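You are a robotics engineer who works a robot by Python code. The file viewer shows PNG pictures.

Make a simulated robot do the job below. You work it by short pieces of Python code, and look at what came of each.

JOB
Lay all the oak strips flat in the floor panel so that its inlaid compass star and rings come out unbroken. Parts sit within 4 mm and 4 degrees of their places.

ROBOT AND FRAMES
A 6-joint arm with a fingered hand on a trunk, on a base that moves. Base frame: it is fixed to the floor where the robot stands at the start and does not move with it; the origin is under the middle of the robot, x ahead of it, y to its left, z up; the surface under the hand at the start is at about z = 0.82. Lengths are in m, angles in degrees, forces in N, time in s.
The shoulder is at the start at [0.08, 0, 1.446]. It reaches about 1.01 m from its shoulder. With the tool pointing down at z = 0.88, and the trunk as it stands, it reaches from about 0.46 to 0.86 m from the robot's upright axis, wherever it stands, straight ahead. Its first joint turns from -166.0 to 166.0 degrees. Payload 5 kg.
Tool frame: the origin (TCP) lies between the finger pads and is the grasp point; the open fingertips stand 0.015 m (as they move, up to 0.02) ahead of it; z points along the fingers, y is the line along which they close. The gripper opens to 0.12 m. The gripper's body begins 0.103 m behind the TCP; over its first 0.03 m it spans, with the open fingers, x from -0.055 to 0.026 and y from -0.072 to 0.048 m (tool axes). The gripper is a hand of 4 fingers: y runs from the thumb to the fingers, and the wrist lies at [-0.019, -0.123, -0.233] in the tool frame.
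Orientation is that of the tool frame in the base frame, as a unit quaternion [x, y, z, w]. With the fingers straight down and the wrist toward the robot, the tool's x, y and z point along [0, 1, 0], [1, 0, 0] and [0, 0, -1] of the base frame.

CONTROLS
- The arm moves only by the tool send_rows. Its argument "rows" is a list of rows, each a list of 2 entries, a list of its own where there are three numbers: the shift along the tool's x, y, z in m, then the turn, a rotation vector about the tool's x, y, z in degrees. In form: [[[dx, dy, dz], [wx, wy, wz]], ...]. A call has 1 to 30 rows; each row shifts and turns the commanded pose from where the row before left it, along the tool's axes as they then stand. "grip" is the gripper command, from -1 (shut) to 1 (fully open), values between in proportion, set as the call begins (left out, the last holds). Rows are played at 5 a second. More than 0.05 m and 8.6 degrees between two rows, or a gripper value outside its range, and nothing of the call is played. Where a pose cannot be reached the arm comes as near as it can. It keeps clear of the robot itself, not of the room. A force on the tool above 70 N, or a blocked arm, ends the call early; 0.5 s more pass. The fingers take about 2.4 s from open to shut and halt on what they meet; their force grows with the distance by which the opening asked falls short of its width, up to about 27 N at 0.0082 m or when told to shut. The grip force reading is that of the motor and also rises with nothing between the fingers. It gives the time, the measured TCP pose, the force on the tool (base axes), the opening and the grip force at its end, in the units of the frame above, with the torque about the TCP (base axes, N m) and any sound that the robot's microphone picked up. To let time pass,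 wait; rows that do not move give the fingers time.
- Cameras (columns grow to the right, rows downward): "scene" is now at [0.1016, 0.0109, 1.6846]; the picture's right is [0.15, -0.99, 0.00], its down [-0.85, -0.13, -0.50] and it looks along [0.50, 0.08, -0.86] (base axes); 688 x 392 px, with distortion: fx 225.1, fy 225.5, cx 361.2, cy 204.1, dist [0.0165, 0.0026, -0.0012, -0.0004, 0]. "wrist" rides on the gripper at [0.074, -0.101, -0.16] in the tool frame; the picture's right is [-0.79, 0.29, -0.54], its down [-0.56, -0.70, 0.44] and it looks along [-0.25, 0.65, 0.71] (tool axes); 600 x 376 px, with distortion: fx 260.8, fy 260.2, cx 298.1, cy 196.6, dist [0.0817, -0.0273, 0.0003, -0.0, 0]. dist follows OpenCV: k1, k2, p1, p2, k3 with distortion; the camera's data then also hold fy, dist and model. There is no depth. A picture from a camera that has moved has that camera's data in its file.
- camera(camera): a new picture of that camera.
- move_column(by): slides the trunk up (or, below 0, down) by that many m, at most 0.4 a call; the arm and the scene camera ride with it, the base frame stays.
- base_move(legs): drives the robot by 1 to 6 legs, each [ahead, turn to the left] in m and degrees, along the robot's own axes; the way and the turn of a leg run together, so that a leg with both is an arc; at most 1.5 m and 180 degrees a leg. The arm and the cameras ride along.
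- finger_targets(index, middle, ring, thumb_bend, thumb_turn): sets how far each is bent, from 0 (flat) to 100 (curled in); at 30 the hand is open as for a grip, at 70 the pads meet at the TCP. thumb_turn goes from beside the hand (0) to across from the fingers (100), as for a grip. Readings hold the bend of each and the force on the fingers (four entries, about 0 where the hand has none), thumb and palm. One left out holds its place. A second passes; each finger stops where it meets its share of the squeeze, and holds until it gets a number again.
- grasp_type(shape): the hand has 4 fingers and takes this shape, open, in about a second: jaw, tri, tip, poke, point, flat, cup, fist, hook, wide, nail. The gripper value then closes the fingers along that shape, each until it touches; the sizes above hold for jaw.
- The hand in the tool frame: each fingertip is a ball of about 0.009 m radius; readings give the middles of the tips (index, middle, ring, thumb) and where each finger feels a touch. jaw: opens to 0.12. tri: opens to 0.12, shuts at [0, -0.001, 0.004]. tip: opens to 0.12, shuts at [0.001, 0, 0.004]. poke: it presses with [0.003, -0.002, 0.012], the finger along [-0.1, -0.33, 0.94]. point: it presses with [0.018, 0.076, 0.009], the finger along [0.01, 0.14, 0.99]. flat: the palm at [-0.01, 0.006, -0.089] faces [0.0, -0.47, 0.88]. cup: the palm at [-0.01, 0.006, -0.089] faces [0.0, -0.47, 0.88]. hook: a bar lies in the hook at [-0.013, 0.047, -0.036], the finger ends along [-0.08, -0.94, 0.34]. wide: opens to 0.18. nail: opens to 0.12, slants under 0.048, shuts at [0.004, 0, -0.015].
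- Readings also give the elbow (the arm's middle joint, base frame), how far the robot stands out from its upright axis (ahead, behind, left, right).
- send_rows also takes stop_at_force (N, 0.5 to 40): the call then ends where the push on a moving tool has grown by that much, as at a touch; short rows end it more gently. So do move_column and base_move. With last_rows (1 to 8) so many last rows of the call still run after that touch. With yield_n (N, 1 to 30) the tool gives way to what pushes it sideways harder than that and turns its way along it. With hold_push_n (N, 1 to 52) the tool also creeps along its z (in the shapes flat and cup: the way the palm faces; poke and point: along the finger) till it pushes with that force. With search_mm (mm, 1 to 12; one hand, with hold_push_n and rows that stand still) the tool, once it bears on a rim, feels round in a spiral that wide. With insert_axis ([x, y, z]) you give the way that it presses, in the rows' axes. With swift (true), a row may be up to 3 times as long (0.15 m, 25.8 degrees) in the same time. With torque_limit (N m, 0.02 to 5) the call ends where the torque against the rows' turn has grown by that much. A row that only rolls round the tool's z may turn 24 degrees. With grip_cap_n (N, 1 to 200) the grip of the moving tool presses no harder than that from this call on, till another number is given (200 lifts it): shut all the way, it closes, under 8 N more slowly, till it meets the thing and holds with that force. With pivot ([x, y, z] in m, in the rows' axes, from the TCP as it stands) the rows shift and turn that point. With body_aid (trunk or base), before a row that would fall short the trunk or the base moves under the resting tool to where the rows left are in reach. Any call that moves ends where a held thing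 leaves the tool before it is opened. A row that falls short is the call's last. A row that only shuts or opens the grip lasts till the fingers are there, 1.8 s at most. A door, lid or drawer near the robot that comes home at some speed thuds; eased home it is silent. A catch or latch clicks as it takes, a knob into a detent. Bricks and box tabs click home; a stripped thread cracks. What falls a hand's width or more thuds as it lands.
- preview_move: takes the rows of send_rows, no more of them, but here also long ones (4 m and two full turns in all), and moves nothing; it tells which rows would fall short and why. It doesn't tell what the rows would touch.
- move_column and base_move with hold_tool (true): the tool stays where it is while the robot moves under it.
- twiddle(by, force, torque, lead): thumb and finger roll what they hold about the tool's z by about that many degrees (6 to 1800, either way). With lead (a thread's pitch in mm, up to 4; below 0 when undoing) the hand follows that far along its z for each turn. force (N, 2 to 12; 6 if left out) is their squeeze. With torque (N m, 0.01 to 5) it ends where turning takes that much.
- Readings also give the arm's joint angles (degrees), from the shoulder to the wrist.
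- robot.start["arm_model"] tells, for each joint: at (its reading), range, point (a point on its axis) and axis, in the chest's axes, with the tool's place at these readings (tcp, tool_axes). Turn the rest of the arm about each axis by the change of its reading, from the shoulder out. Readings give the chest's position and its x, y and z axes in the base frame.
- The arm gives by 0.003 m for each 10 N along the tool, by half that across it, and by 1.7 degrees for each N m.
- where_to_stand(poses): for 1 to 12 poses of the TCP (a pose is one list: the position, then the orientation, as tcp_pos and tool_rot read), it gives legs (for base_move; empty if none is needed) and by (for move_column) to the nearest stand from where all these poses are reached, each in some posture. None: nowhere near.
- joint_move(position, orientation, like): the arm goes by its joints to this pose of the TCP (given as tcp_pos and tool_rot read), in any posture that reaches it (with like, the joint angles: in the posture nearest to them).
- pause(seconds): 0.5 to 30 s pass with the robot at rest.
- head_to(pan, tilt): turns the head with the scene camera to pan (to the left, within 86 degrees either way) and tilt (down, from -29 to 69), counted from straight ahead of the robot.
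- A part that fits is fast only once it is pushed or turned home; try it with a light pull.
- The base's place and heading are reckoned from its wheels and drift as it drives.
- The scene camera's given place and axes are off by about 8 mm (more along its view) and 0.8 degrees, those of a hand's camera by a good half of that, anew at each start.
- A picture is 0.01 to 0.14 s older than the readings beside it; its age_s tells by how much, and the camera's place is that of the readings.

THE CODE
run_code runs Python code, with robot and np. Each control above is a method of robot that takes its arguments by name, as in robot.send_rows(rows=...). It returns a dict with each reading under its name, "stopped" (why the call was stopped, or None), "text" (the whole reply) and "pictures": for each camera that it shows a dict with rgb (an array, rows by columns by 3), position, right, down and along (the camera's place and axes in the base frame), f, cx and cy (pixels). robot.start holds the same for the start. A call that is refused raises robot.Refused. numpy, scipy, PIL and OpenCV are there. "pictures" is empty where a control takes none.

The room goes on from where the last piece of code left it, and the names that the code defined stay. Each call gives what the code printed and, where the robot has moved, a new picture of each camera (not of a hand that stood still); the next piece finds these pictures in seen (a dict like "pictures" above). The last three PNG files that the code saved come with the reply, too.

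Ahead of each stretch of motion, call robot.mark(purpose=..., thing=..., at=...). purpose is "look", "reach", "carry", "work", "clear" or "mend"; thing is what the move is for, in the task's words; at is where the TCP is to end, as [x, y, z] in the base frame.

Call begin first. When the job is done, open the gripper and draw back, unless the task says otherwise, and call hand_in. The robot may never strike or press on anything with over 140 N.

Request:
begin()

```text
The code runs in /workdir/runs/start0.
t: 0.0
tcp_pos: [0.7008, 0.1412, 1.0923]
tool_rot: [0.707, 0.707, 0.0, -0.001]
wrist_force: [-0.8, 0.3, -0.2]
wrist_torque: [0.0, 0.01, 0.01]
gripper_width: 0.1195
grasp_force: 0.0
shape: jaw
bend: [30.0, 30.0, 30.0, 30.0, 97.0]
finger forces: [0.0, 0.1, 0.1, 0.1, 0.0, 0.0]
fingertips: [[0.0077, 0.068, 0.0038], [-0.0135, 0.0692, 0.0048], [-0.0358, 0.0694, 0.0], [-0.0003, -0.0689, 0.002]]
joint angles: [-13.8, 30.7, 0.0, 103.4, -8.3, -97.8, 10.0]
elbow: [0.314, 0.0585, 1.1174]
trunk travel left (down, up): [-0.725, 0.115]
robot x, y, heading: [0.0001, 0.0019, -0.0]
stands out: [0.792, 0.296, 0.338, 0.338]
chest position: [0.001, -0.0013, 1.4463]
chest axes: [[1.0, 0.0, -0.0001], [0.0, 1.0, 0.0], [0.0001, 0.0, 1.0]]
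head pan, tilt: [8.6, 59.7]
at 0 s; pictures: scene, wrist
```

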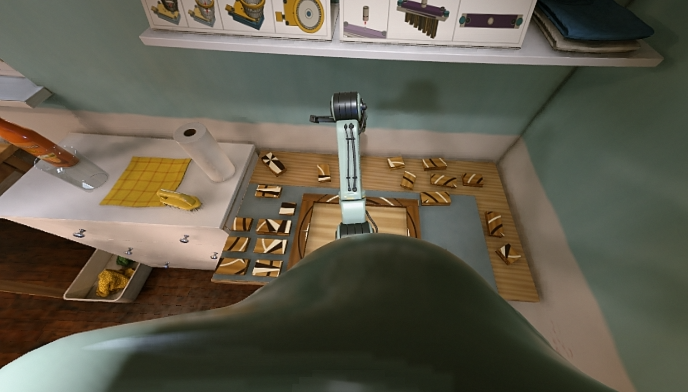

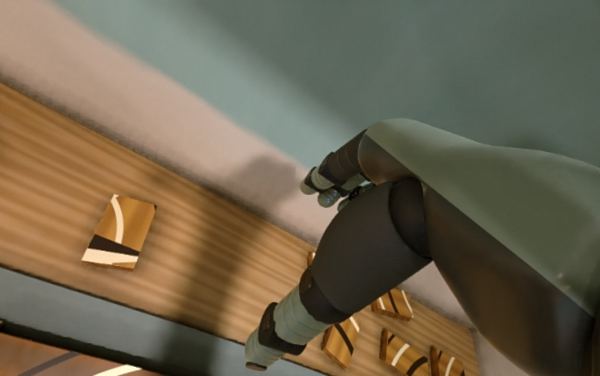

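```python
import numpy as np, cv2, os
from PIL import Image
print(robot.start.keys())
for k,v in robot.start.items():
    if k not in('pictures','text'): print(k, v)
for c,p in robot.start['pictures'].items():
    print(c,{k:v for k,v in p.items() if k!='rgb'})
im=robot.start['pictures']['scene']['rgb']
Image.fromarray(im[130:320,190:560]).resize((1480,760),Image.LANCZOS).save('a.png')
print(os.getcwd(), os.listdir('.'))
```

```text
dict_keys(['stopped', 'text', 't', 'tcp_pos', 'tool_rot', 'wrist_force', 'wrist_torque', 'gripper_width', 'grasp_force', 'shape', 'bend', 'finger forces', 'fingertips', 'joint angles', 'elbow', 'trunk travel left (down, up)', 'robot x, y, heading', 'stands out', 'chest position', 'chest axes', 'head pan, tilt', 'pictures', 'arm_model'])
stopped None
t 0.0
tcp_pos [0.7008, 0.1412, 1.0923]
tool_rot [0.707, 0.707, 0.0, -0.001]
wrist_force [-0.8, 0.3, -0.2]
wrist_torque [0.0, 0.01, 0.01]
gripper_width 0.1195
grasp_force 0.0
shape jaw
bend [30.0, 30.0, 30.0, 30.0, 97.0]
finger forces [0.0, 0.1, 0.1, 0.1, 0.0, 0.0]
fingertips [[0.0077, 0.068, 0.0038], [-0.0135, 0.0692, 0.0048], [-0.0358, 0.0694, 0.0], [-0.0003, -0.0689, 0.002]]
joint angles [-13.8, 30.7, 0.0, 103.4, -8.3, -97.8, 10.0]
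elbow [0.314, 0.0585, 1.1174]
trunk travel left (down, up) [-0.725, 0.115]
robot x, y, heading [0.0001, 0.0019, -0.0]
stands out [0.792, 0.296, 0.338, 0.338]
chest position [0.001, -0.0013, 1.4463]
chest axes [[1.0, 0.0, -0.0001], [0.0, 1.0, 0.0], [0.0001, 0.0, 1.0]]
head pan, tilt [8.6, 59.7]
arm_model {'at': [-13.83, 30.73, 0.0, 103.39, -8.34, -97.84, 9.97], 'range': [[-164.0, 164.0], [-66.0, 124.0], [0.0, 0.0], [2.0, 147.0], [-164.0, 164.0], [-115.0, 115.0], [-172.0, 172.0]], 'point': [[0.0798, -0.0001, 0.1051], [0.0799, -0.0001, 0.0001], [0.1405, 0.0149, -0.1049], [0.3142, 0.0576, -0.3301], [0.4162, 0.0827, -0.2822], [0.5773, 0.1224, -0.1213], [0.6194, 0.1224, -0.1772]], 'axis': [[0.0001, 0.0, -1.0], [0.239, -0.971, 0.0], [0.0, 0.0, 0.0], [0.239, -0.971, 0.0], [0.6971, 0.1716, 0.6962], [0.1385, -0.9849, 0.1041], [0.6019, 0.0002, -0.7986]], 'slides': [False, False, False, False, False, False, False], 'tcp': [0.7002, 0.1419, -0.3542], 'tool_axes': [[-0.0002, 1.0, 0.0002], [1.0, 0.0002, 0.0001], [0.0001, 0.0002, -1.0]]}
scene {'position': array([0.1016, 0.0109, 1.6846]), 'right': array([ 0.1494, -0.9888,  0.    ]), 'down': array([-0.854 , -0.129 , -0.5039]), 'along': array([ 0.4983,  0.0752, -0.8637]), 'f': 225.1, 'cx': 361.2, 'cy': 204.1, 'fy': 225.5, 'dist': array([ 0.0165,  0.0026, -0.0012, -0.0004,  0.    ]), 'model': 'radial', 'age_s': 0.043}
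wrist {'position': array([0.6006, 0.2144, 1.2512]), 'right': array([ 0.2908, -0.7889,  0.5413]), 'down': array([-0.7   , -0.5612, -0.4418]), 'along': array([ 0.6523, -0.2503, -0.7154]), 'f': 260.8, 'cx': 298.1, 'cy': 196.6, 'fy': 260.2, 'dist': array([ 0.0817, -0.0273,  0.0003, -0.    ,  0.    ]), 'model': 'radial', 'age_s': 0.038}
/workdir/runs/start0 ['now.json', '.link', '.new', 'a.png', '.mark', '.shown', 'printed.txt', 'pics']
at 0 s; pictures: a.png
```

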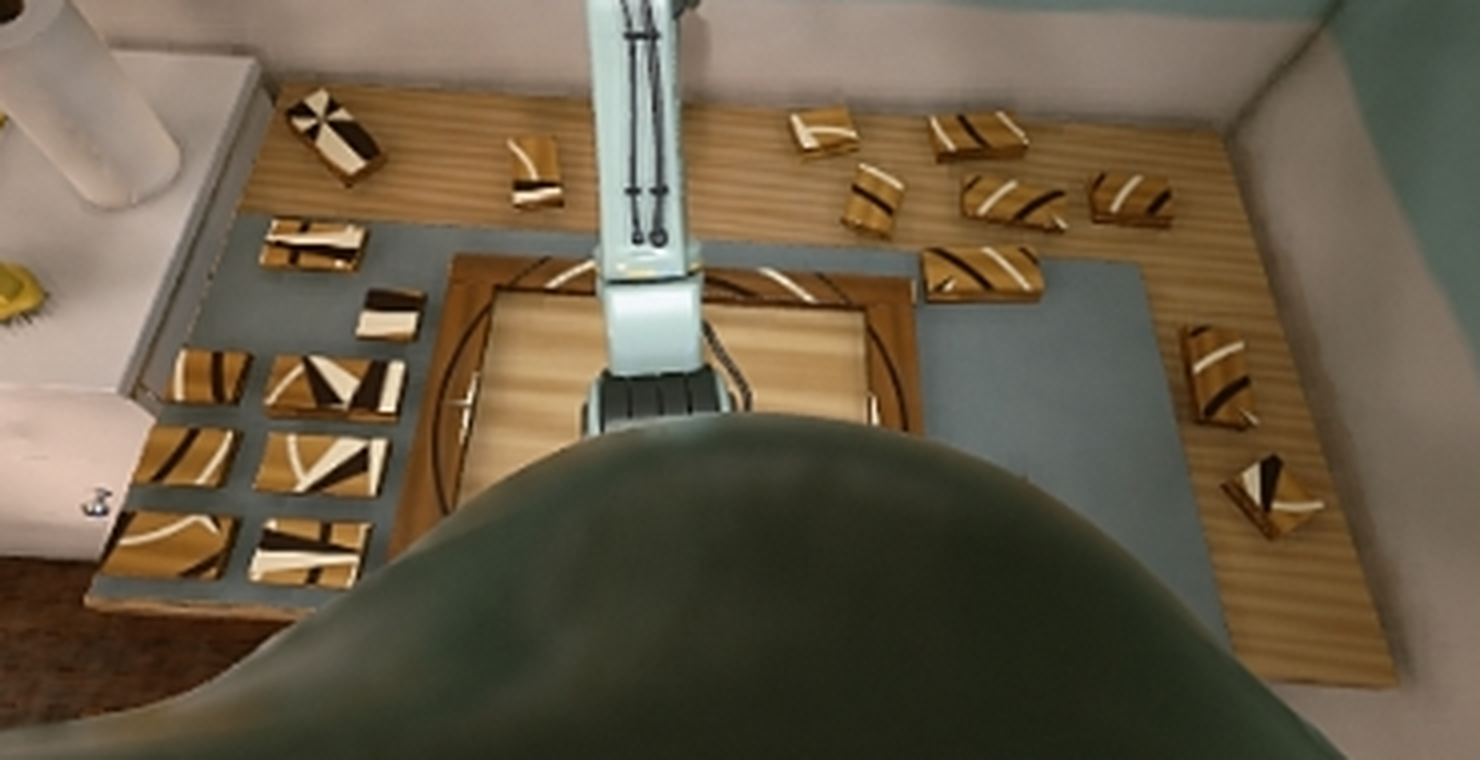

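```python
from scipy.spatial.transform import Rotation as Rot
def camR(p): return np.stack([p['right'],p['down'],p['along']],0)
def proj(p,P):
    P=np.asarray(P,float); sh=P.shape[:-1]
    Q=(P.reshape(-1,3)-p['position'])@camR(p).T
    z=np.maximum(Q[:,2],1e-6)
    x=Q[:,0]/z;y=Q[:,1]/z
    k1,k2,p1,p2,k3=p['dist']; r2=x*x+y*y
    d=1+k1*r2+k2*r2*r2+k3*r2**3
    u=(x*d+2*p1*x*y+p2*(r2+2*x*x))*p['f']+p['cx']
    v=(y*d+p1*(r2+2*y*y)+2*p2*x*y)*p['fy']+p['cy']
    bad=(Q[:,2]<=0.01)|(r2>3.2)
    u[bad]=-1e4;v[bad]=-1e4
    return np.stack([u,v],-1).reshape(*sh,2)
def ray(p,uv):
    uv=np.asarray(uv,float).reshape(-1,1,2)
    K=np.array([[p['f'],0,p['cx']],[0,p['fy'],p['cy']],[0,0,1]])
    n=cv2.undistortPointsIter(uv,K,np.asarray(p['dist']),None,None,(3,100,1e-10)).reshape(-1,2)
    return np.c_[n,np.ones(len(n))]@camR(p)
def back(p,uv,z):
    d=ray(p,uv); t=(z-p['position'][2])/d[:,2]
    return p['position']+d*t[:,None]
def ortho(p,x0,x1,y0,y1,z,res=0.001,interp=cv2.INTER_CUBIC):
    # picture: up=+x, left=+y
    xs=np.arange(x1,x0,-res); ys=np.arange(y1,y0,-res)
    X,Y=np.meshgrid(xs,ys,indexing='ij')
    uv=proj(p,np.stack([X,Y,np.full_like(X,z)],-1)).astype(np.float32)
    return cv2.remap(p['rgb'],uv[...,0],uv[...,1],interp)
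def grid(im,x0,x1,y0,y1,res,step=0.05):
    im=im.copy()
    for x in np.arange(np.ceil(x0/step)*step,x1,step):
        r=int(round((x1-x)/res)); cv2.line(im,(0,r),(12,r),(255,0,0),1); cv2.putText(im,'%.2f'%x,(14,r+4),0,0.4,(255,255,0),1)
    for y in np.arange(np.ceil(y0/step)*step,y1,step):
        c=int(round((y1-y)/res)); cv2.line(im,(c,0),(c,12),(255,0,0),1); cv2.putText(im,'%.2f'%y,(c-16,24),0,0.4,(255,255,0),1)
    return im
def save(im,n): Image.fromarray(np.ascontiguousarray(im)).save(n)
S0=robot.start['pictures']['scene']; W0=robot.start['pictures']['wrist']
b=(0.2,0.9,-0.65,0.7)
save(grid(ortho(S0,*b,0.83,0.0009),*b,0.0009),'a.png')
save(grid(ortho(W0,*b,0.83,0.0009),*b,0.0009),'b.png')
print(os.listdir('pics'))
```

```text
['001_scene.png', '000_scene.png', '000_wrist.json', '000_scene.json', '001_wrist.json', '001_wrist.png', '000_wrist.png', '001_scene.json']
at 0 s; pictures: a.png, b.png
```

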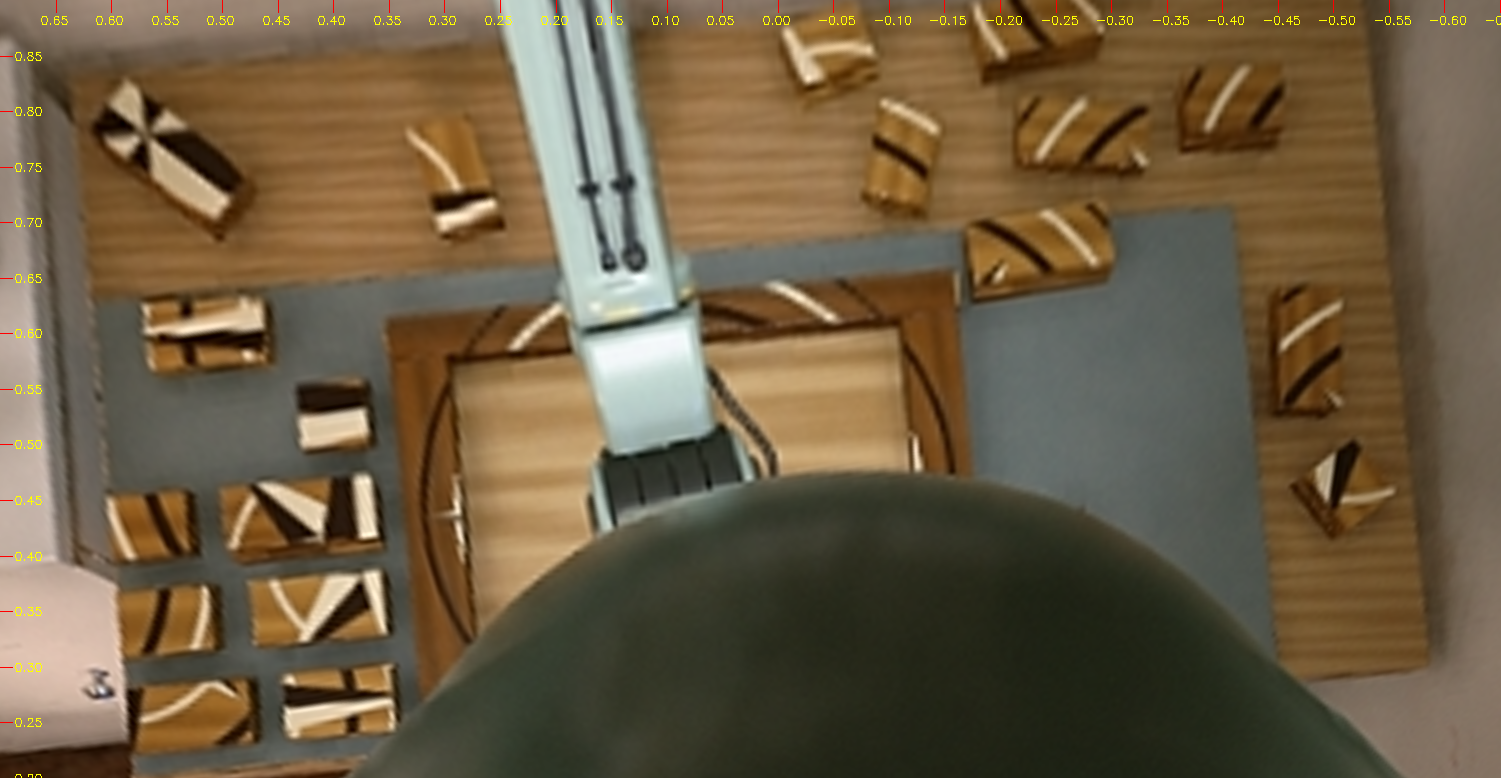

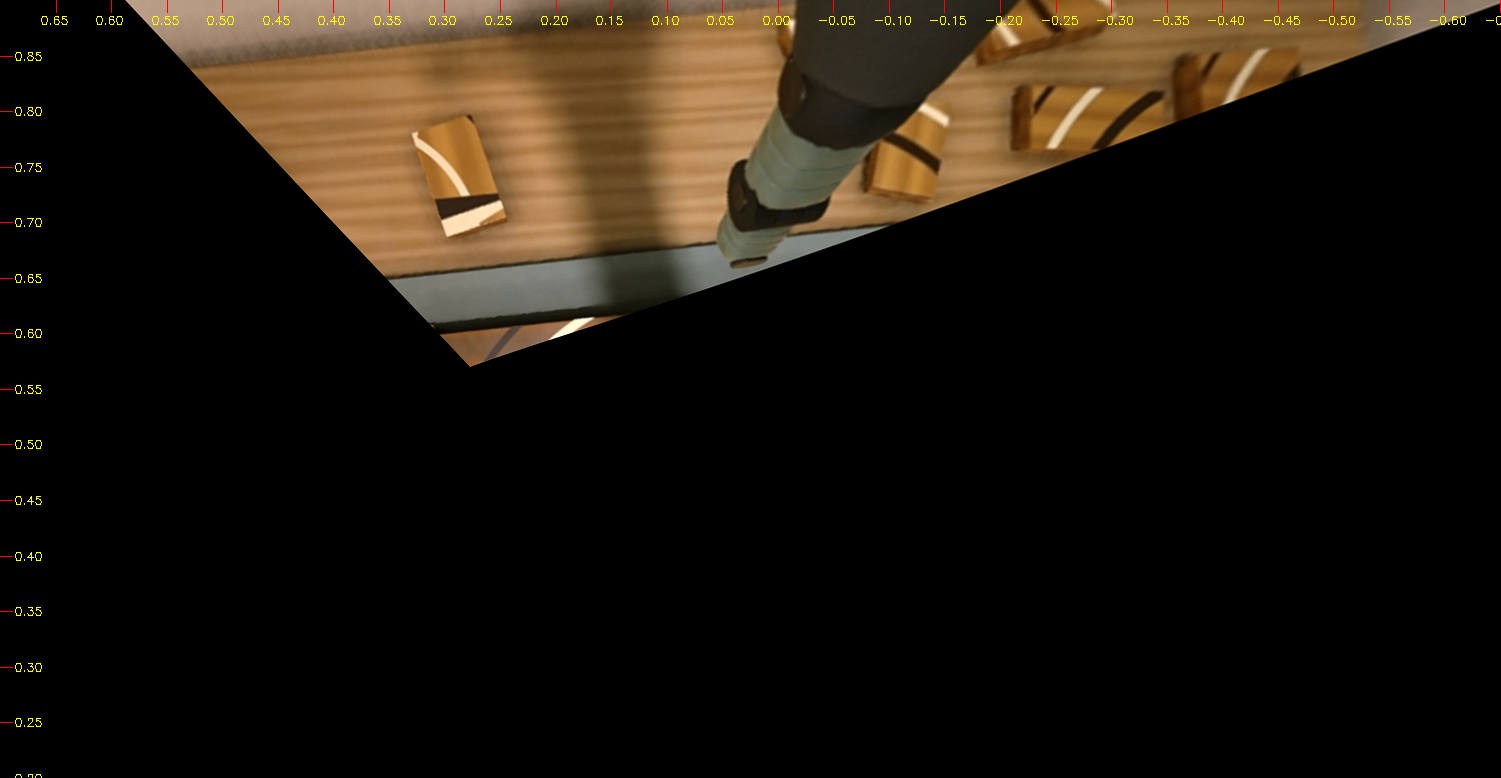

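```python
import time, json
AM=robot.start['arm_model']
def fk(q):
    # chest frame; returns tcp, R, and the joint points
    R=np.eye(3);t=np.zeros(3);pts=[];axs=[]
    for i in range(7):
        a=np.array(AM['axis'][i]);p=np.array(AM['point'][i])
        pts.append(R@p+t);axs.append(R@a)
        if np.linalg.norm(a)<0.5: continue
        r=Rot.from_rotvec(a/np.linalg.norm(a)*np.radians(q[i]-AM['at'][i])).as_matrix()
        t=t+R@(p-r@p);R=R@r
    return R@np.array(AM['tcp'])+t, R@np.array(AM['tool_axes']).T, np.array(pts),np.array(axs)
LO=np.array(AM['range'])[:,0];HI=np.array(AM['range'])[:,1]
def ik(p,Rt,q0=None,it=60):
    q=np.array(AM['at'] if q0 is None else q0,float)
    for k in range(it):
        t,R,pts,axs=fk(q)
        e=np.r_[p-t,0.3*Rot.from_matrix(Rt@R.T).as_rotvec()]
        if np.linalg.norm(e)<1e-4:break
        J=np.r_[np.cross(axs,t-pts).T,0.3*axs.T]
        dq=np.degrees(J.T@np.linalg.solve(J@J.T+1e-4*np.eye(6),e))
        m=np.abs(dq).max()
        if m>20:dq*=20/m
        q=np.clip(q+dq,LO,HI)
    return q,np.linalg.norm(e),pts
def Rdown(yaw):  # yaw: direction of tool y (thumb->fingers) in the base frame, degrees
    c,s=np.cos(np.radians(yaw)),np.sin(np.radians(yaw))
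    return np.array([[-s,c,0],[c,s,0],[0,0,-1.0]])
for ch in (1.446,1.35,1.28):
  print('chest',ch)
  for yaw in (0,45,90,135,180,-45,-90,-135):
    s=''
    q=None
    for d in np.arange(0.25,1.0,0.05):
        q,e,pts=ik(np.array([d,0,0.835-ch]),Rdown(yaw*0.5),None,15)
        q,e,pts=ik(np.array([d,0,0.835-ch]),Rdown(yaw),q,30)
        s+=(' %.2f'%(pts[3][2]+ch) if e<1e-3 else '   - ')
    print('%5d'%yaw,s)
print('     ',''.join(' %.2f'%d for d in np.arange(0.25,1.0,0.05)))
# shelf and wall
for uv in [(143,45),(660,65),(140,37),(662,58)]:
    d=ray(S0,[uv])[0]
    print(uv,[np.round(S0['position']+d*(x-S0['position'][0])/d[0],3) for x in (0.7,0.75,0.8)])
```

```text
chest 1.446
    0  1.15 1.11 1.09 1.06 1.05 1.04 1.04 1.04 1.05 1.07 1.09 1.13 1.22   -    - 
   45  1.09 1.07 1.06 1.04 1.04 1.04 1.04 1.05 1.07 1.10 1.14   -    -    -    - 
   90    -  1.04 1.04 1.04 1.04 1.05 1.07 1.10 1.14   -    -    -    -    -    - 
  135    -    -    -    -    -    -    -  1.17   -    -    -    -    -    -    - 
  180    -    -    -    -    -    -    -    -    -    -    -    -    -    -    - 
  -45  1.11 1.09 1.07 1.05 1.04 1.04 1.04 1.05 1.06 1.08 1.11 1.16   -    -    - 
  -90    -    -  1.04 1.04 1.04 1.04 1.06 1.08 1.10 1.15   -    -    -    -    - 
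 -135    -    -    -    -    -    -    -  1.14   -    -    -    -    -    -    - 
chest 1.35
    0    -  1.02 0.98 0.96 0.95 0.94 0.94 0.95 0.96 0.98 1.00 1.03 1.08   -    - 
   45  0.99 0.97 0.95 0.94 0.94 0.94 0.95 0.96 0.98 1.01 1.04 1.09   -    -    - 
   90    -    -    -    -    -    -    -  1.00 1.04 1.08   -    -    -    -    - 
  135    -    -    -    -    -    -    -    -    -    -    -    -    -    -    - 
  180    -    -    -    -    -    -    -    -    -    -    -    -    -    -    - 
  -45  1.02 0.99 0.97 0.95 0.94 0.94 0.95 0.95 0.97 0.99 1.02 1.05 1.11   -    - 
  -90    -    -    -    -    -    -    -  0.98 1.01 1.04 1.10   -    -    -    - 
 -135    -    -    -    -    -    -    -    -    -    -    -    -    -    -    - 
chest 1.28
    0    -    -    -    -  0.87 0.87 0.88 0.89 0.90 0.92 0.94 0.97 1.01 1.08   - 
   45    -    -  0.88 0.87 0.87 0.88 0.89 0.90 0.92 0.95 0.98 1.02 1.09   -    - 
   90    -    -    -    -    -    -    -    -  0.98 1.02 1.08   -    -    -    - 
  135    -    -    -    -    -    -    -    -    -    -    -    -    -    -    - 
  180    -    -    -    -    -    -    -    -    -    -    -    -    -    -    - 
  -45    -    -    -  0.87 0.87 0.87 0.88 0.89 0.91 0.93 0.96 0.99 1.04   -    - 
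  -90    -    -    -    -    -    -    -    -    -  0.98 1.03 1.11   -    -    - 
 -135    -    -    -    -    -    -    -    -    -    -    -    -    -    -    - 
       0.25 0.30 0.35 0.40 0.45 0.50 0.55 0.60 0.65 0.70 0.75 0.80 0.85 0.90 0.95
(143, 45) [array([0.7  , 0.706, 1.355]), array([0.75 , 0.764, 1.327]), array([0.8  , 0.822, 1.3  ])]
(660, 65) [array([ 0.7  , -0.545,  1.4  ]), array([ 0.75 , -0.592,  1.376]), array([ 0.8  , -0.638,  1.352])]
(140, 37) [array([0.7  , 0.697, 1.374]), array([0.75 , 0.754, 1.348]), array([0.8  , 0.811, 1.322])]
(662, 58) [array([ 0.7  , -0.535,  1.413]), array([ 0.75 , -0.581,  1.39 ]), array([ 0.8  , -0.626,  1.368])]
at 0 s; pictures: none, as the robot has not moved
```

```python
ST=dict(robot.start)
def cur(): return np.array(ST['tcp_pos']),Rot.from_quat(ST['tool_rot']).as_matrix()
def rowto(p0,R0,p1,R1):
    return [list(map(float,R0.T@(np.array(p1)-p0))),list(map(float,np.degrees(Rot.from_matrix(R0.T@R1).as_rotvec())))]
def prev(poses):
    p,R=cur();rows=[]
    for p1,R1 in poses:
        rows.append(rowto(p,R,p1,R1));p,R=np.array(p1),R1
    return robot.preview_move(rows=rows)['text']
for d in (0.45,0.4,0.35,0.3):
    print(d,prev([([0.6,0.08,0.9],Rdown(4)),([d,0.08,0.9],Rdown(4)),([d,0.08,0.84],Rdown(4))]))
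for y in (60,90,120,-60,-90,-120):
    print(y,prev([([0.55,0.0,0.9],Rdown(y)),([0.45,0.0,0.84],Rdown(y))]))
```

```text
0.45 would fall short: row 3 (row 3: the arm would meet the robot's body; short by 0.058 m and 0.0 degrees; the last pose is in reach with the trunk moved by -0.1 m; with body_aid the robot looks for a place from which the rows are in reach)
fingertips at the last pose, as now bent (base frame): [[0.517, 0.093, 0.835], [0.52, 0.071, 0.834], [0.521, 0.049, 0.839], [0.381, 0.076, 0.837]]
0.4 would fall short: row 2, 3 (row 2: the arm would meet the robot's body; short by 0.05 m and 0.0 degrees; no clear posture reaches the last pose from here; it does with the base -0.1 m ahead and 0.0 to the left; it does with the tool turned by [-1.0, 15.0, 0.0] degrees about the base axes; with body_aid the robot looks for a place from which the rows are in reach)
fingertips at the last pose, as now bent (base frame): [[0.467, 0.093, 0.835], [0.47, 0.071, 0.834], [0.471, 0.049, 0.839], [0.331, 0.076, 0.837]]
0.35 would fall short: row 2, 3 (row 2: the arm would meet the robot's body; short by 0.1 m and 0.0 degrees; no clear posture reaches the last pose from here; it does with the base -0.1 m ahead and 0.0 to the left and the trunk moved by -0.15; it does with the tool turned by [-2.0, 30.0, 0.0] degrees about the base axes; with body_aid the robot looks for a place from which the rows are in reach)
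fingertips at the last pose, as now bent (base frame): [[0.417, 0.093, 0.835], [0.42, 0.071, 0.834], [0.421, 0.049, 0.839], [0.281, 0.075, 0.837]]
0.3 would fall short: row 2, 3 (row 2: the arm would meet the robot's body; short by 0.15 m and 0.0 degrees; no clear posture reaches the last pose from here; it does with the base 0.1 m ahead and 0.0 to the left; it does with the tool turned by [-10.0, -11.0, 0.0] degrees about the base axes; with body_aid the robot looks for a place from which the rows are in reach)
fingertips at the last pose, as now bent (base frame): [[0.367, 0.093, 0.835], [0.37, 0.071, 0.834], [0.371, 0.049, 0.839], [0.231, 0.075, 0.837]]
60 every row is in reach
fingertips at the last pose, as now bent (base frame): [[0.477, 0.063, 0.835], [0.497, 0.053, 0.834], [0.516, 0.042, 0.839], [0.415, -0.059, 0.837]]
90 every row is in reach
fingertips at the last pose, as now bent (base frame): [[0.442, 0.068, 0.835], [0.464, 0.069, 0.834], [0.486, 0.069, 0.839], [0.45, -0.069, 0.837]]
120 would fall short: row 1, 2 (row 1: joint 5 at its end (1 is at the shoulder); short by 0.053 m and 22.0 degrees; the last pose is in reach with the trunk moved by 0.05 m; with body_aid the robot looks for a place from which the rows are in reach)
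fingertips at the last pose, as now bent (base frame): [[0.409, 0.055, 0.835], [0.428, 0.067, 0.834], [0.447, 0.078, 0.839], [0.484, -0.059, 0.837]]
-60 every row is in reach
fingertips at the last pose, as now bent (base frame): [[0.491, -0.055, 0.835], [0.472, -0.066, 0.834], [0.453, -0.077, 0.839], [0.415, 0.06, 0.837]]
-90 every row is in reach
fingertips at the last pose, as now bent (base frame): [[0.458, -0.068, 0.835], [0.436, -0.069, 0.834], [0.414, -0.069, 0.839], [0.45, 0.069, 0.837]]
-120 would fall short: row 1, 2 (row 1: joint 5 at its end (1 is at the shoulder); short by 0.093 m and 40.0 degrees; the last pose is in reach with the trunk moved by 0.1 m; with body_aid the robot looks for a place from which the rows are in reach)
fingertips at the last pose, as now bent (base frame): [[0.423, -0.063, 0.835], [0.403, -0.052, 0.834], [0.384, -0.041, 0.839], [0.484, 0.06, 0.837]]
at 0 s; pictures: scene, wrist
```

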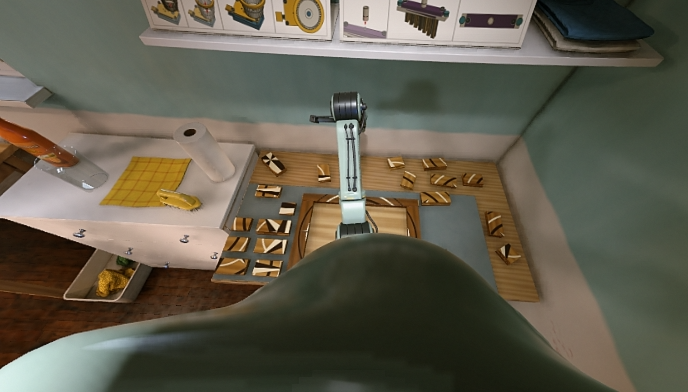

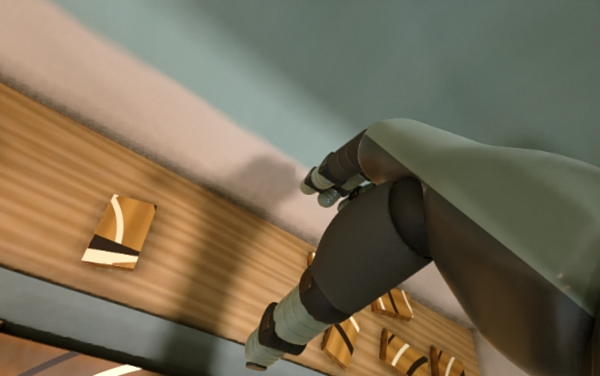

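```python
LOG=[]
PICS=[]
def upd(r,tag=''):
    global ST
    if 'tcp_pos' in r: ST=r
    LOG.append((tag,{k:v for k,v in r.items() if k not in('pictures','text')}))
    return r
def brief(r=None):
    r=r or ST
    R=Rot.from_quat(r['tool_rot']).as_matrix()
    print('t',r['t'],'tcp',r['tcp_pos'],'yaw %.1f'%np.degrees(np.arctan2(R[1,1],R[0,1])),'z',np.round(R[:,2],3),'F',r['wrist_force'],'w',r['gripper_width'],'gf',r['grasp_force'],'base',r['robot x, y, heading'],'stop',r['stopped'])
def snap(c,tag=''):
    r=robot.camera(camera=c); p=dict(r['pictures'][c]); p['tag']=tag;p['cam']=c
    p['st']={k:v for k,v in ST.items() if k not in('pictures','text')}
    PICS.append(p); return p
for c,p in (('scene',S0),('wrist',W0)):
    p['cam']=c;p['tag']='start';p['st']={k:v for k,v in robot.start.items() if k not in('pictures','text')};PICS.append(p)
robot.mark(purpose='look',thing='floor panel and oak strips',at=[0.52,0.14,1.09])
r=upd(robot.base_move(legs=[[-0.18,0]]));print(r['text'])
S1=snap('scene','back');W1=snap('wrist','back')
b=(0.15,0.95,-0.65,0.7)
save(grid(ortho(S1,*b,0.83,0.0009),*b,0.0009),'a.png')
save(grid(ortho(W1,*b,0.83,0.0009),*b,0.0009),'b.png')
```

```text
t: 3.2
tcp_pos: [0.664, 0.1411, 1.092]
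tool_rot: [0.707, 0.707, 0.0, -0.001]
wrist_force: [0.7, 0.8, -0.2]
wrist_torque: [0.0, -0.01, 0.02]
gripper_width: 0.1195
grasp_force: 0.0
shape: jaw
bend: [30.0, 30.0, 30.0, 30.0, 97.0]
finger forces: [0.0, 0.0, 0.1, 0.0, 0.0, 0.0]
fingertips: [[0.0077, 0.068, 0.0038], [-0.0135, 0.0692, 0.0048], [-0.0358, 0.0694, 0.0], [-0.0003, -0.0689, 0.002]]
joint angles: [-13.8, 30.7, 0.0, 103.4, -8.3, -97.8, 10.0]
elbow: [0.2773, 0.0593, 1.1143]
trunk travel left (down, up): [-0.725, 0.115]
robot x, y, heading: [-0.0408, -0.0, 0.4]
stands out: [0.792, 0.296, 0.338, 0.338]
chest position: [-0.0372, 0.0002, 1.4457]
chest axes: [[1.0, 0.0, 0.0], [0.0, 1.0, 0.0], [0.0, 0.0, 1.0]]
head pan, tilt: [8.6, 59.7]
stops so far: 1
stopped in leg 1: the robot was blocked (the scanner: something stands in the base's way); the commanded pose is now the measured one
at 3 s; pictures: scene, wrist, a.png, b.png
```

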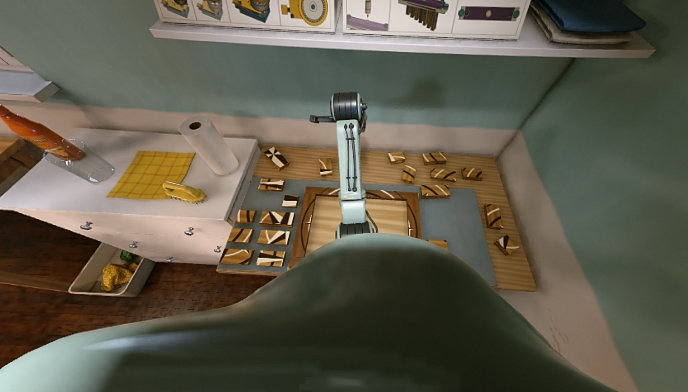

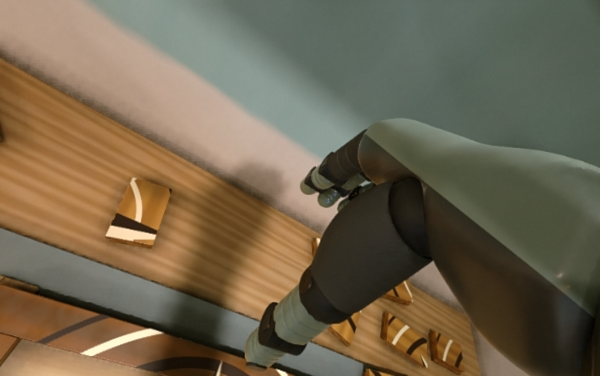

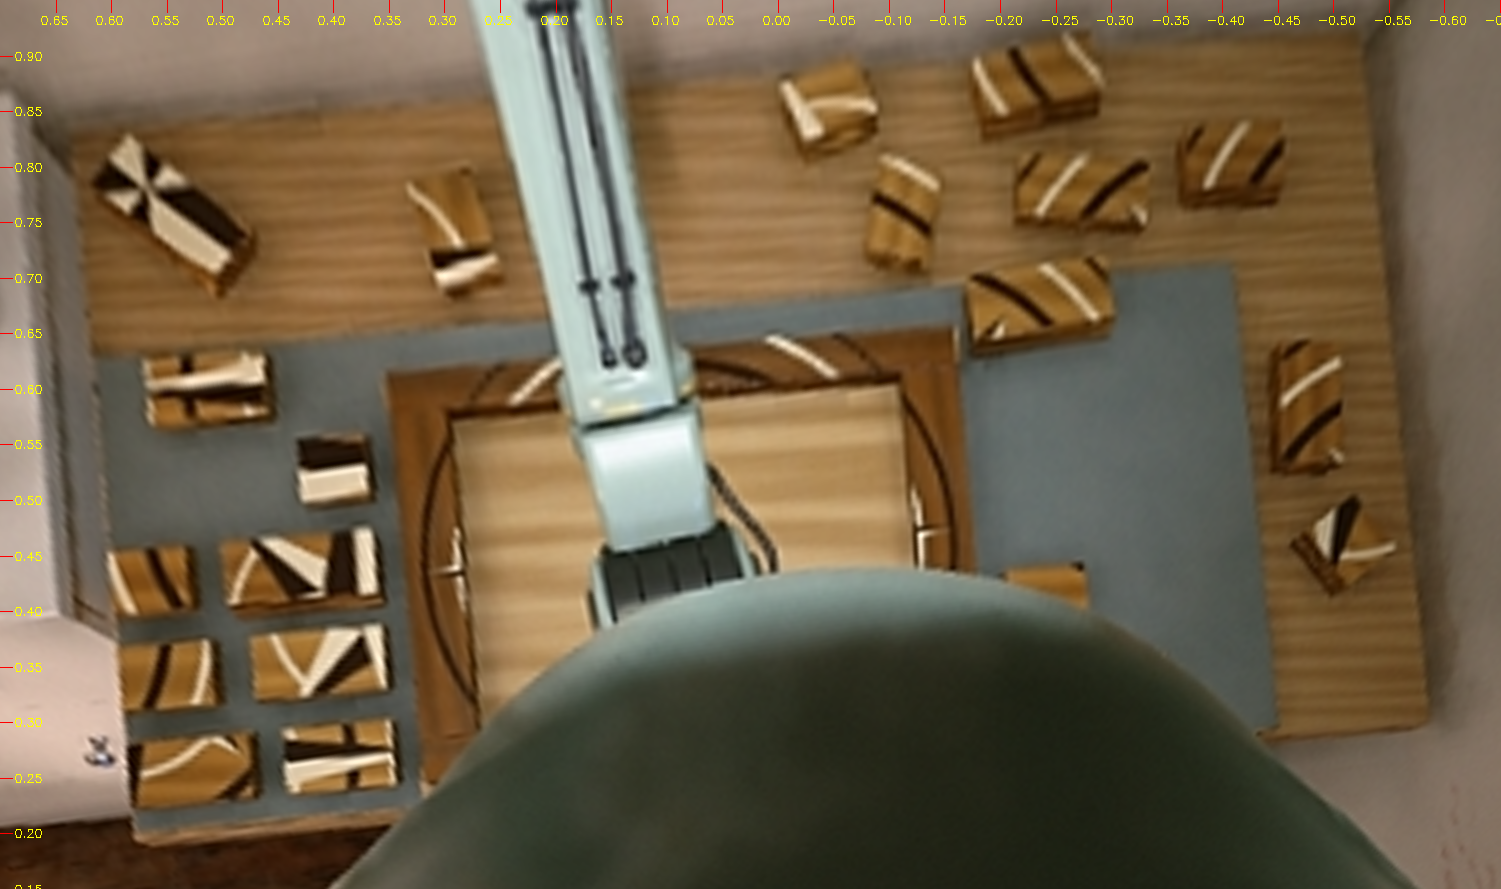

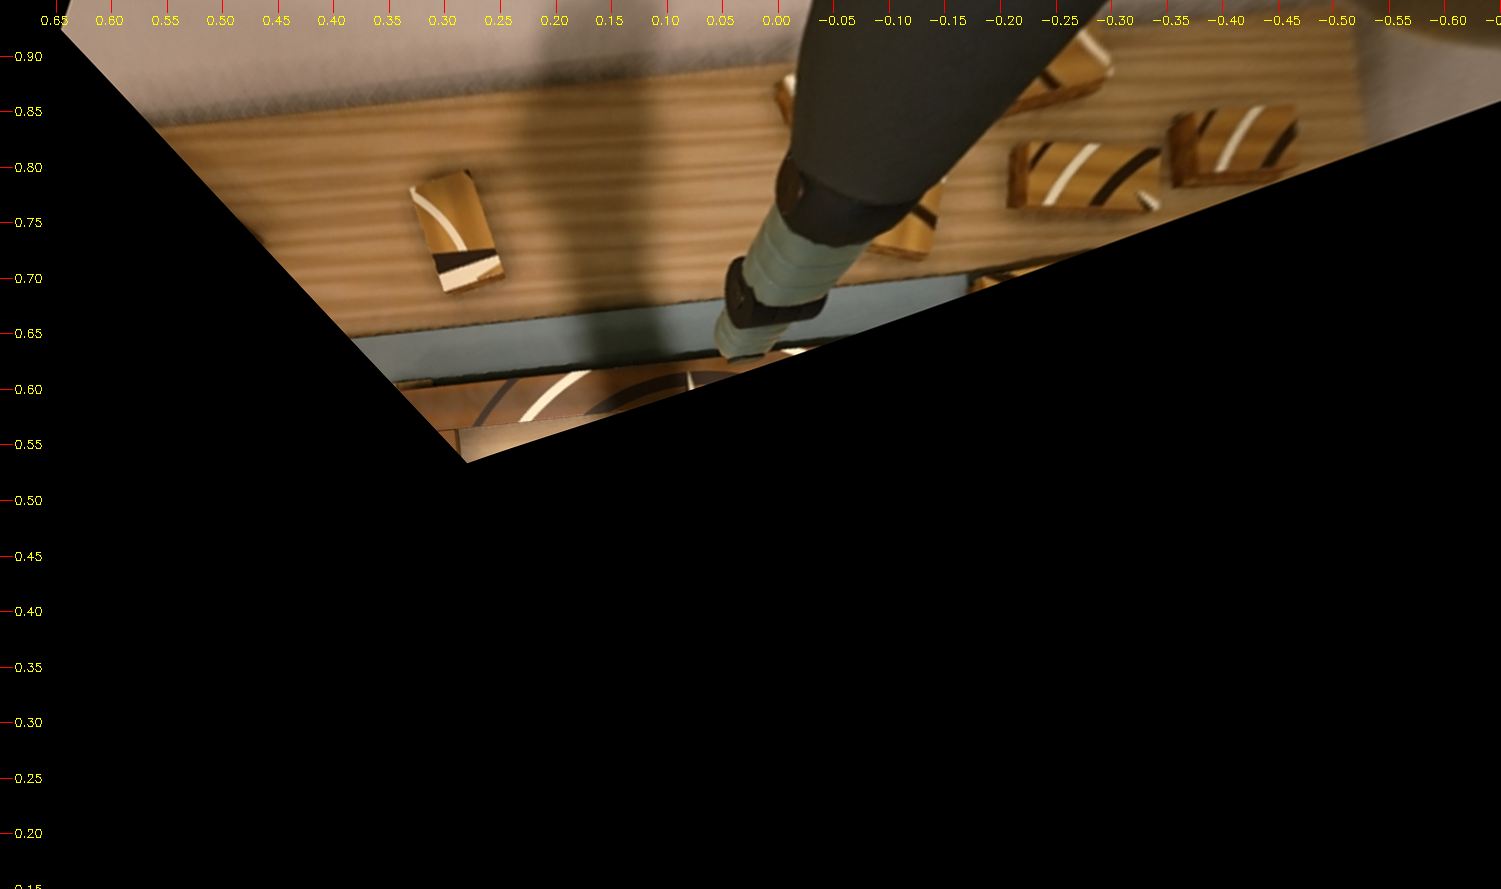

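```python
robot.mark(purpose='look',thing='floor round the base',at=ST['tcp_pos'])
r=upd(robot.head_to(pan=-86,tilt=55));brief()
SR=snap('scene','right')
r=upd(robot.head_to(pan=86,tilt=55));brief()
SL=snap('scene','left')
save(cv2.resize(SR['rgb'],None,fx=1.6,fy=1.6,interpolation=cv2.INTER_CUBIC),'a.png')
save(cv2.resize(SL['rgb'],None,fx=1.6,fy=1.6,interpolation=cv2.INTER_CUBIC),'b.png')
for p in (SR,SL): print({k:v for k,v in p.items() if k in('position','right','down','along')})
```

```text
t 5.3 tcp [0.664, 0.1411, 1.092] yaw 0.0 z [-0.001  0.001 -1.   ] F [1.3, -0.1, -0.4] w 0.1195 gf 0.0 base [-0.0408, -0.0, 0.4] stop None
t 8.3 tcp [0.664, 0.1411, 1.092] yaw 0.0 z [-0.001  0.001 -1.   ] F [0.0, -0.8, -0.5] w 0.1195 gf 0.0 base [-0.0408, -0.0, 0.4] stop None
{'position': array([-1.4000e-03, -7.7800e-02,  1.6907e+00]), 'right': array([-9.974e-01, -7.160e-02,  1.000e-04]), 'down': array([-0.0588,  0.8178, -0.5725]), 'along': array([ 0.041 , -0.5711, -0.8199])}
{'position': array([-1.4000e-03,  7.7900e-02,  1.6907e+00]), 'right': array([ 9.975e-01, -7.050e-02, -1.000e-04]), 'down': array([-0.0578, -0.8178, -0.5726]), 'along': array([ 0.0403,  0.5712, -0.8198])}
at 8 s; pictures: scene, wrist, a.png, b.png
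```

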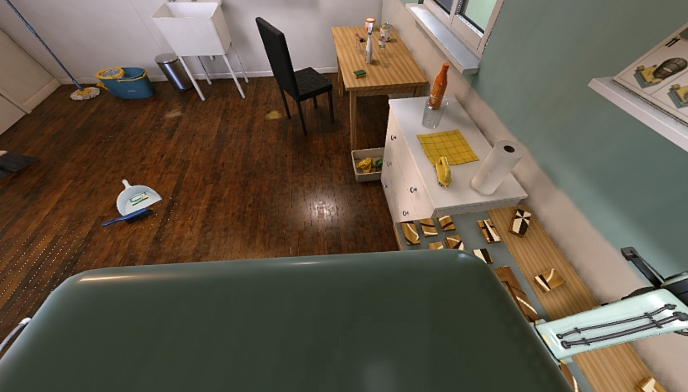

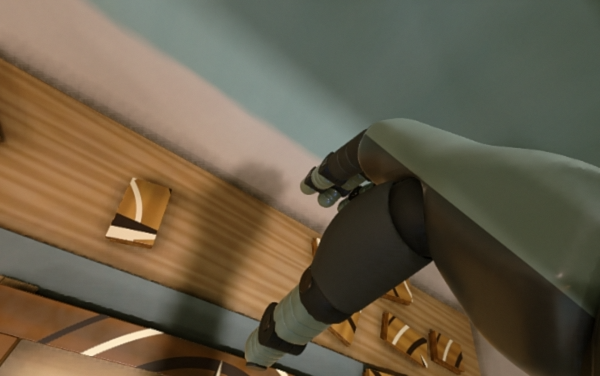

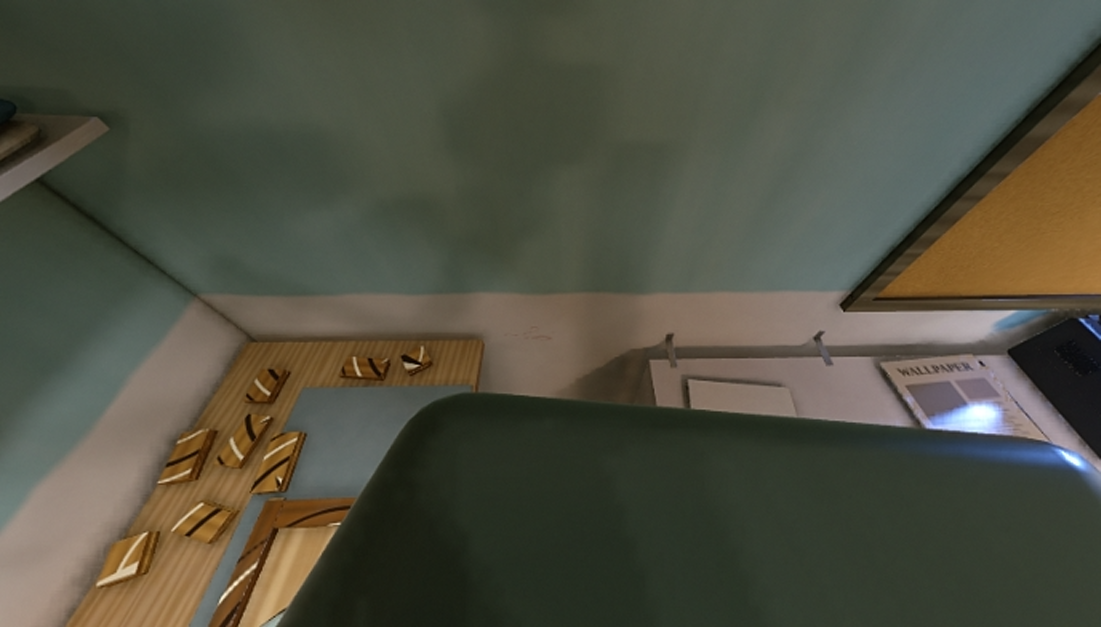

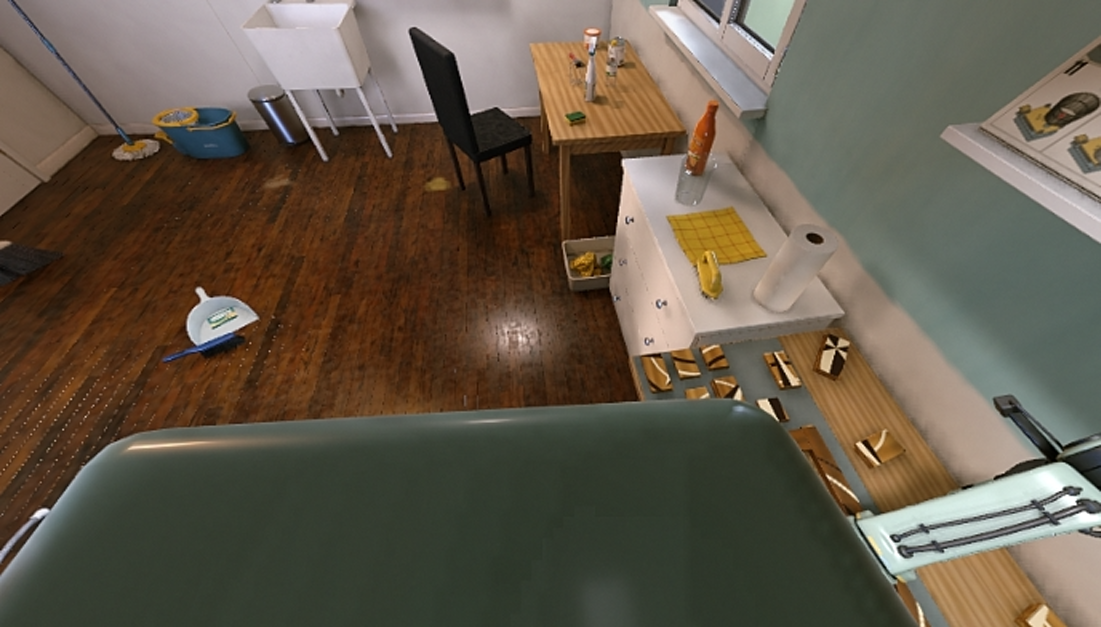

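```python
print('table corners',back(SR,np.array([[250,342],[483,340]])/1.6,0.815))
for z in (0.6,0.7,0.8,0.9,1.0):
    print(z,np.round(back(SR,np.array([[650,360],[655,405],[1005,357],[670,334],[822,332]])/1.6,z)[:,:2],3).tolist())
b=(-1.3,1.0,-0.8,1.3)
save(grid(ortho(SR,*b,0.815,0.002),*b,0.002,0.2),'a.png')
b=(-2,1.0,-0.8,2.3)
save(grid(ortho(SL,*b,0.0,0.003),*b,0.003,0.2),'b.png')
```

```text
table corners [[ 0.96519888 -0.56682986  0.815     ]
 [ 0.31223249 -0.62091499  0.815     ]]
0.6 [[-0.206, -0.715], [-0.215, -0.55], [-1.406, -0.814], [-0.283, -0.829], [-0.832, -0.876]]
0.7 [[-0.188, -0.656], [-0.196, -0.507], [-1.277, -0.746], [-0.258, -0.76], [-0.756, -0.803]]
0.8 [[-0.169, -0.598], [-0.176, -0.463], [-1.148, -0.679], [-0.232, -0.691], [-0.68, -0.73]]
0.9 [[-0.15, -0.539], [-0.156, -0.42], [-1.02, -0.611], [-0.206, -0.622], [-0.603, -0.657]]
1.0 [[-0.131, -0.481], [-0.137, -0.377], [-0.891, -0.544], [-0.18, -0.553], [-0.527, -0.583]]
at 8 s; pictures: a.png, b.png
```

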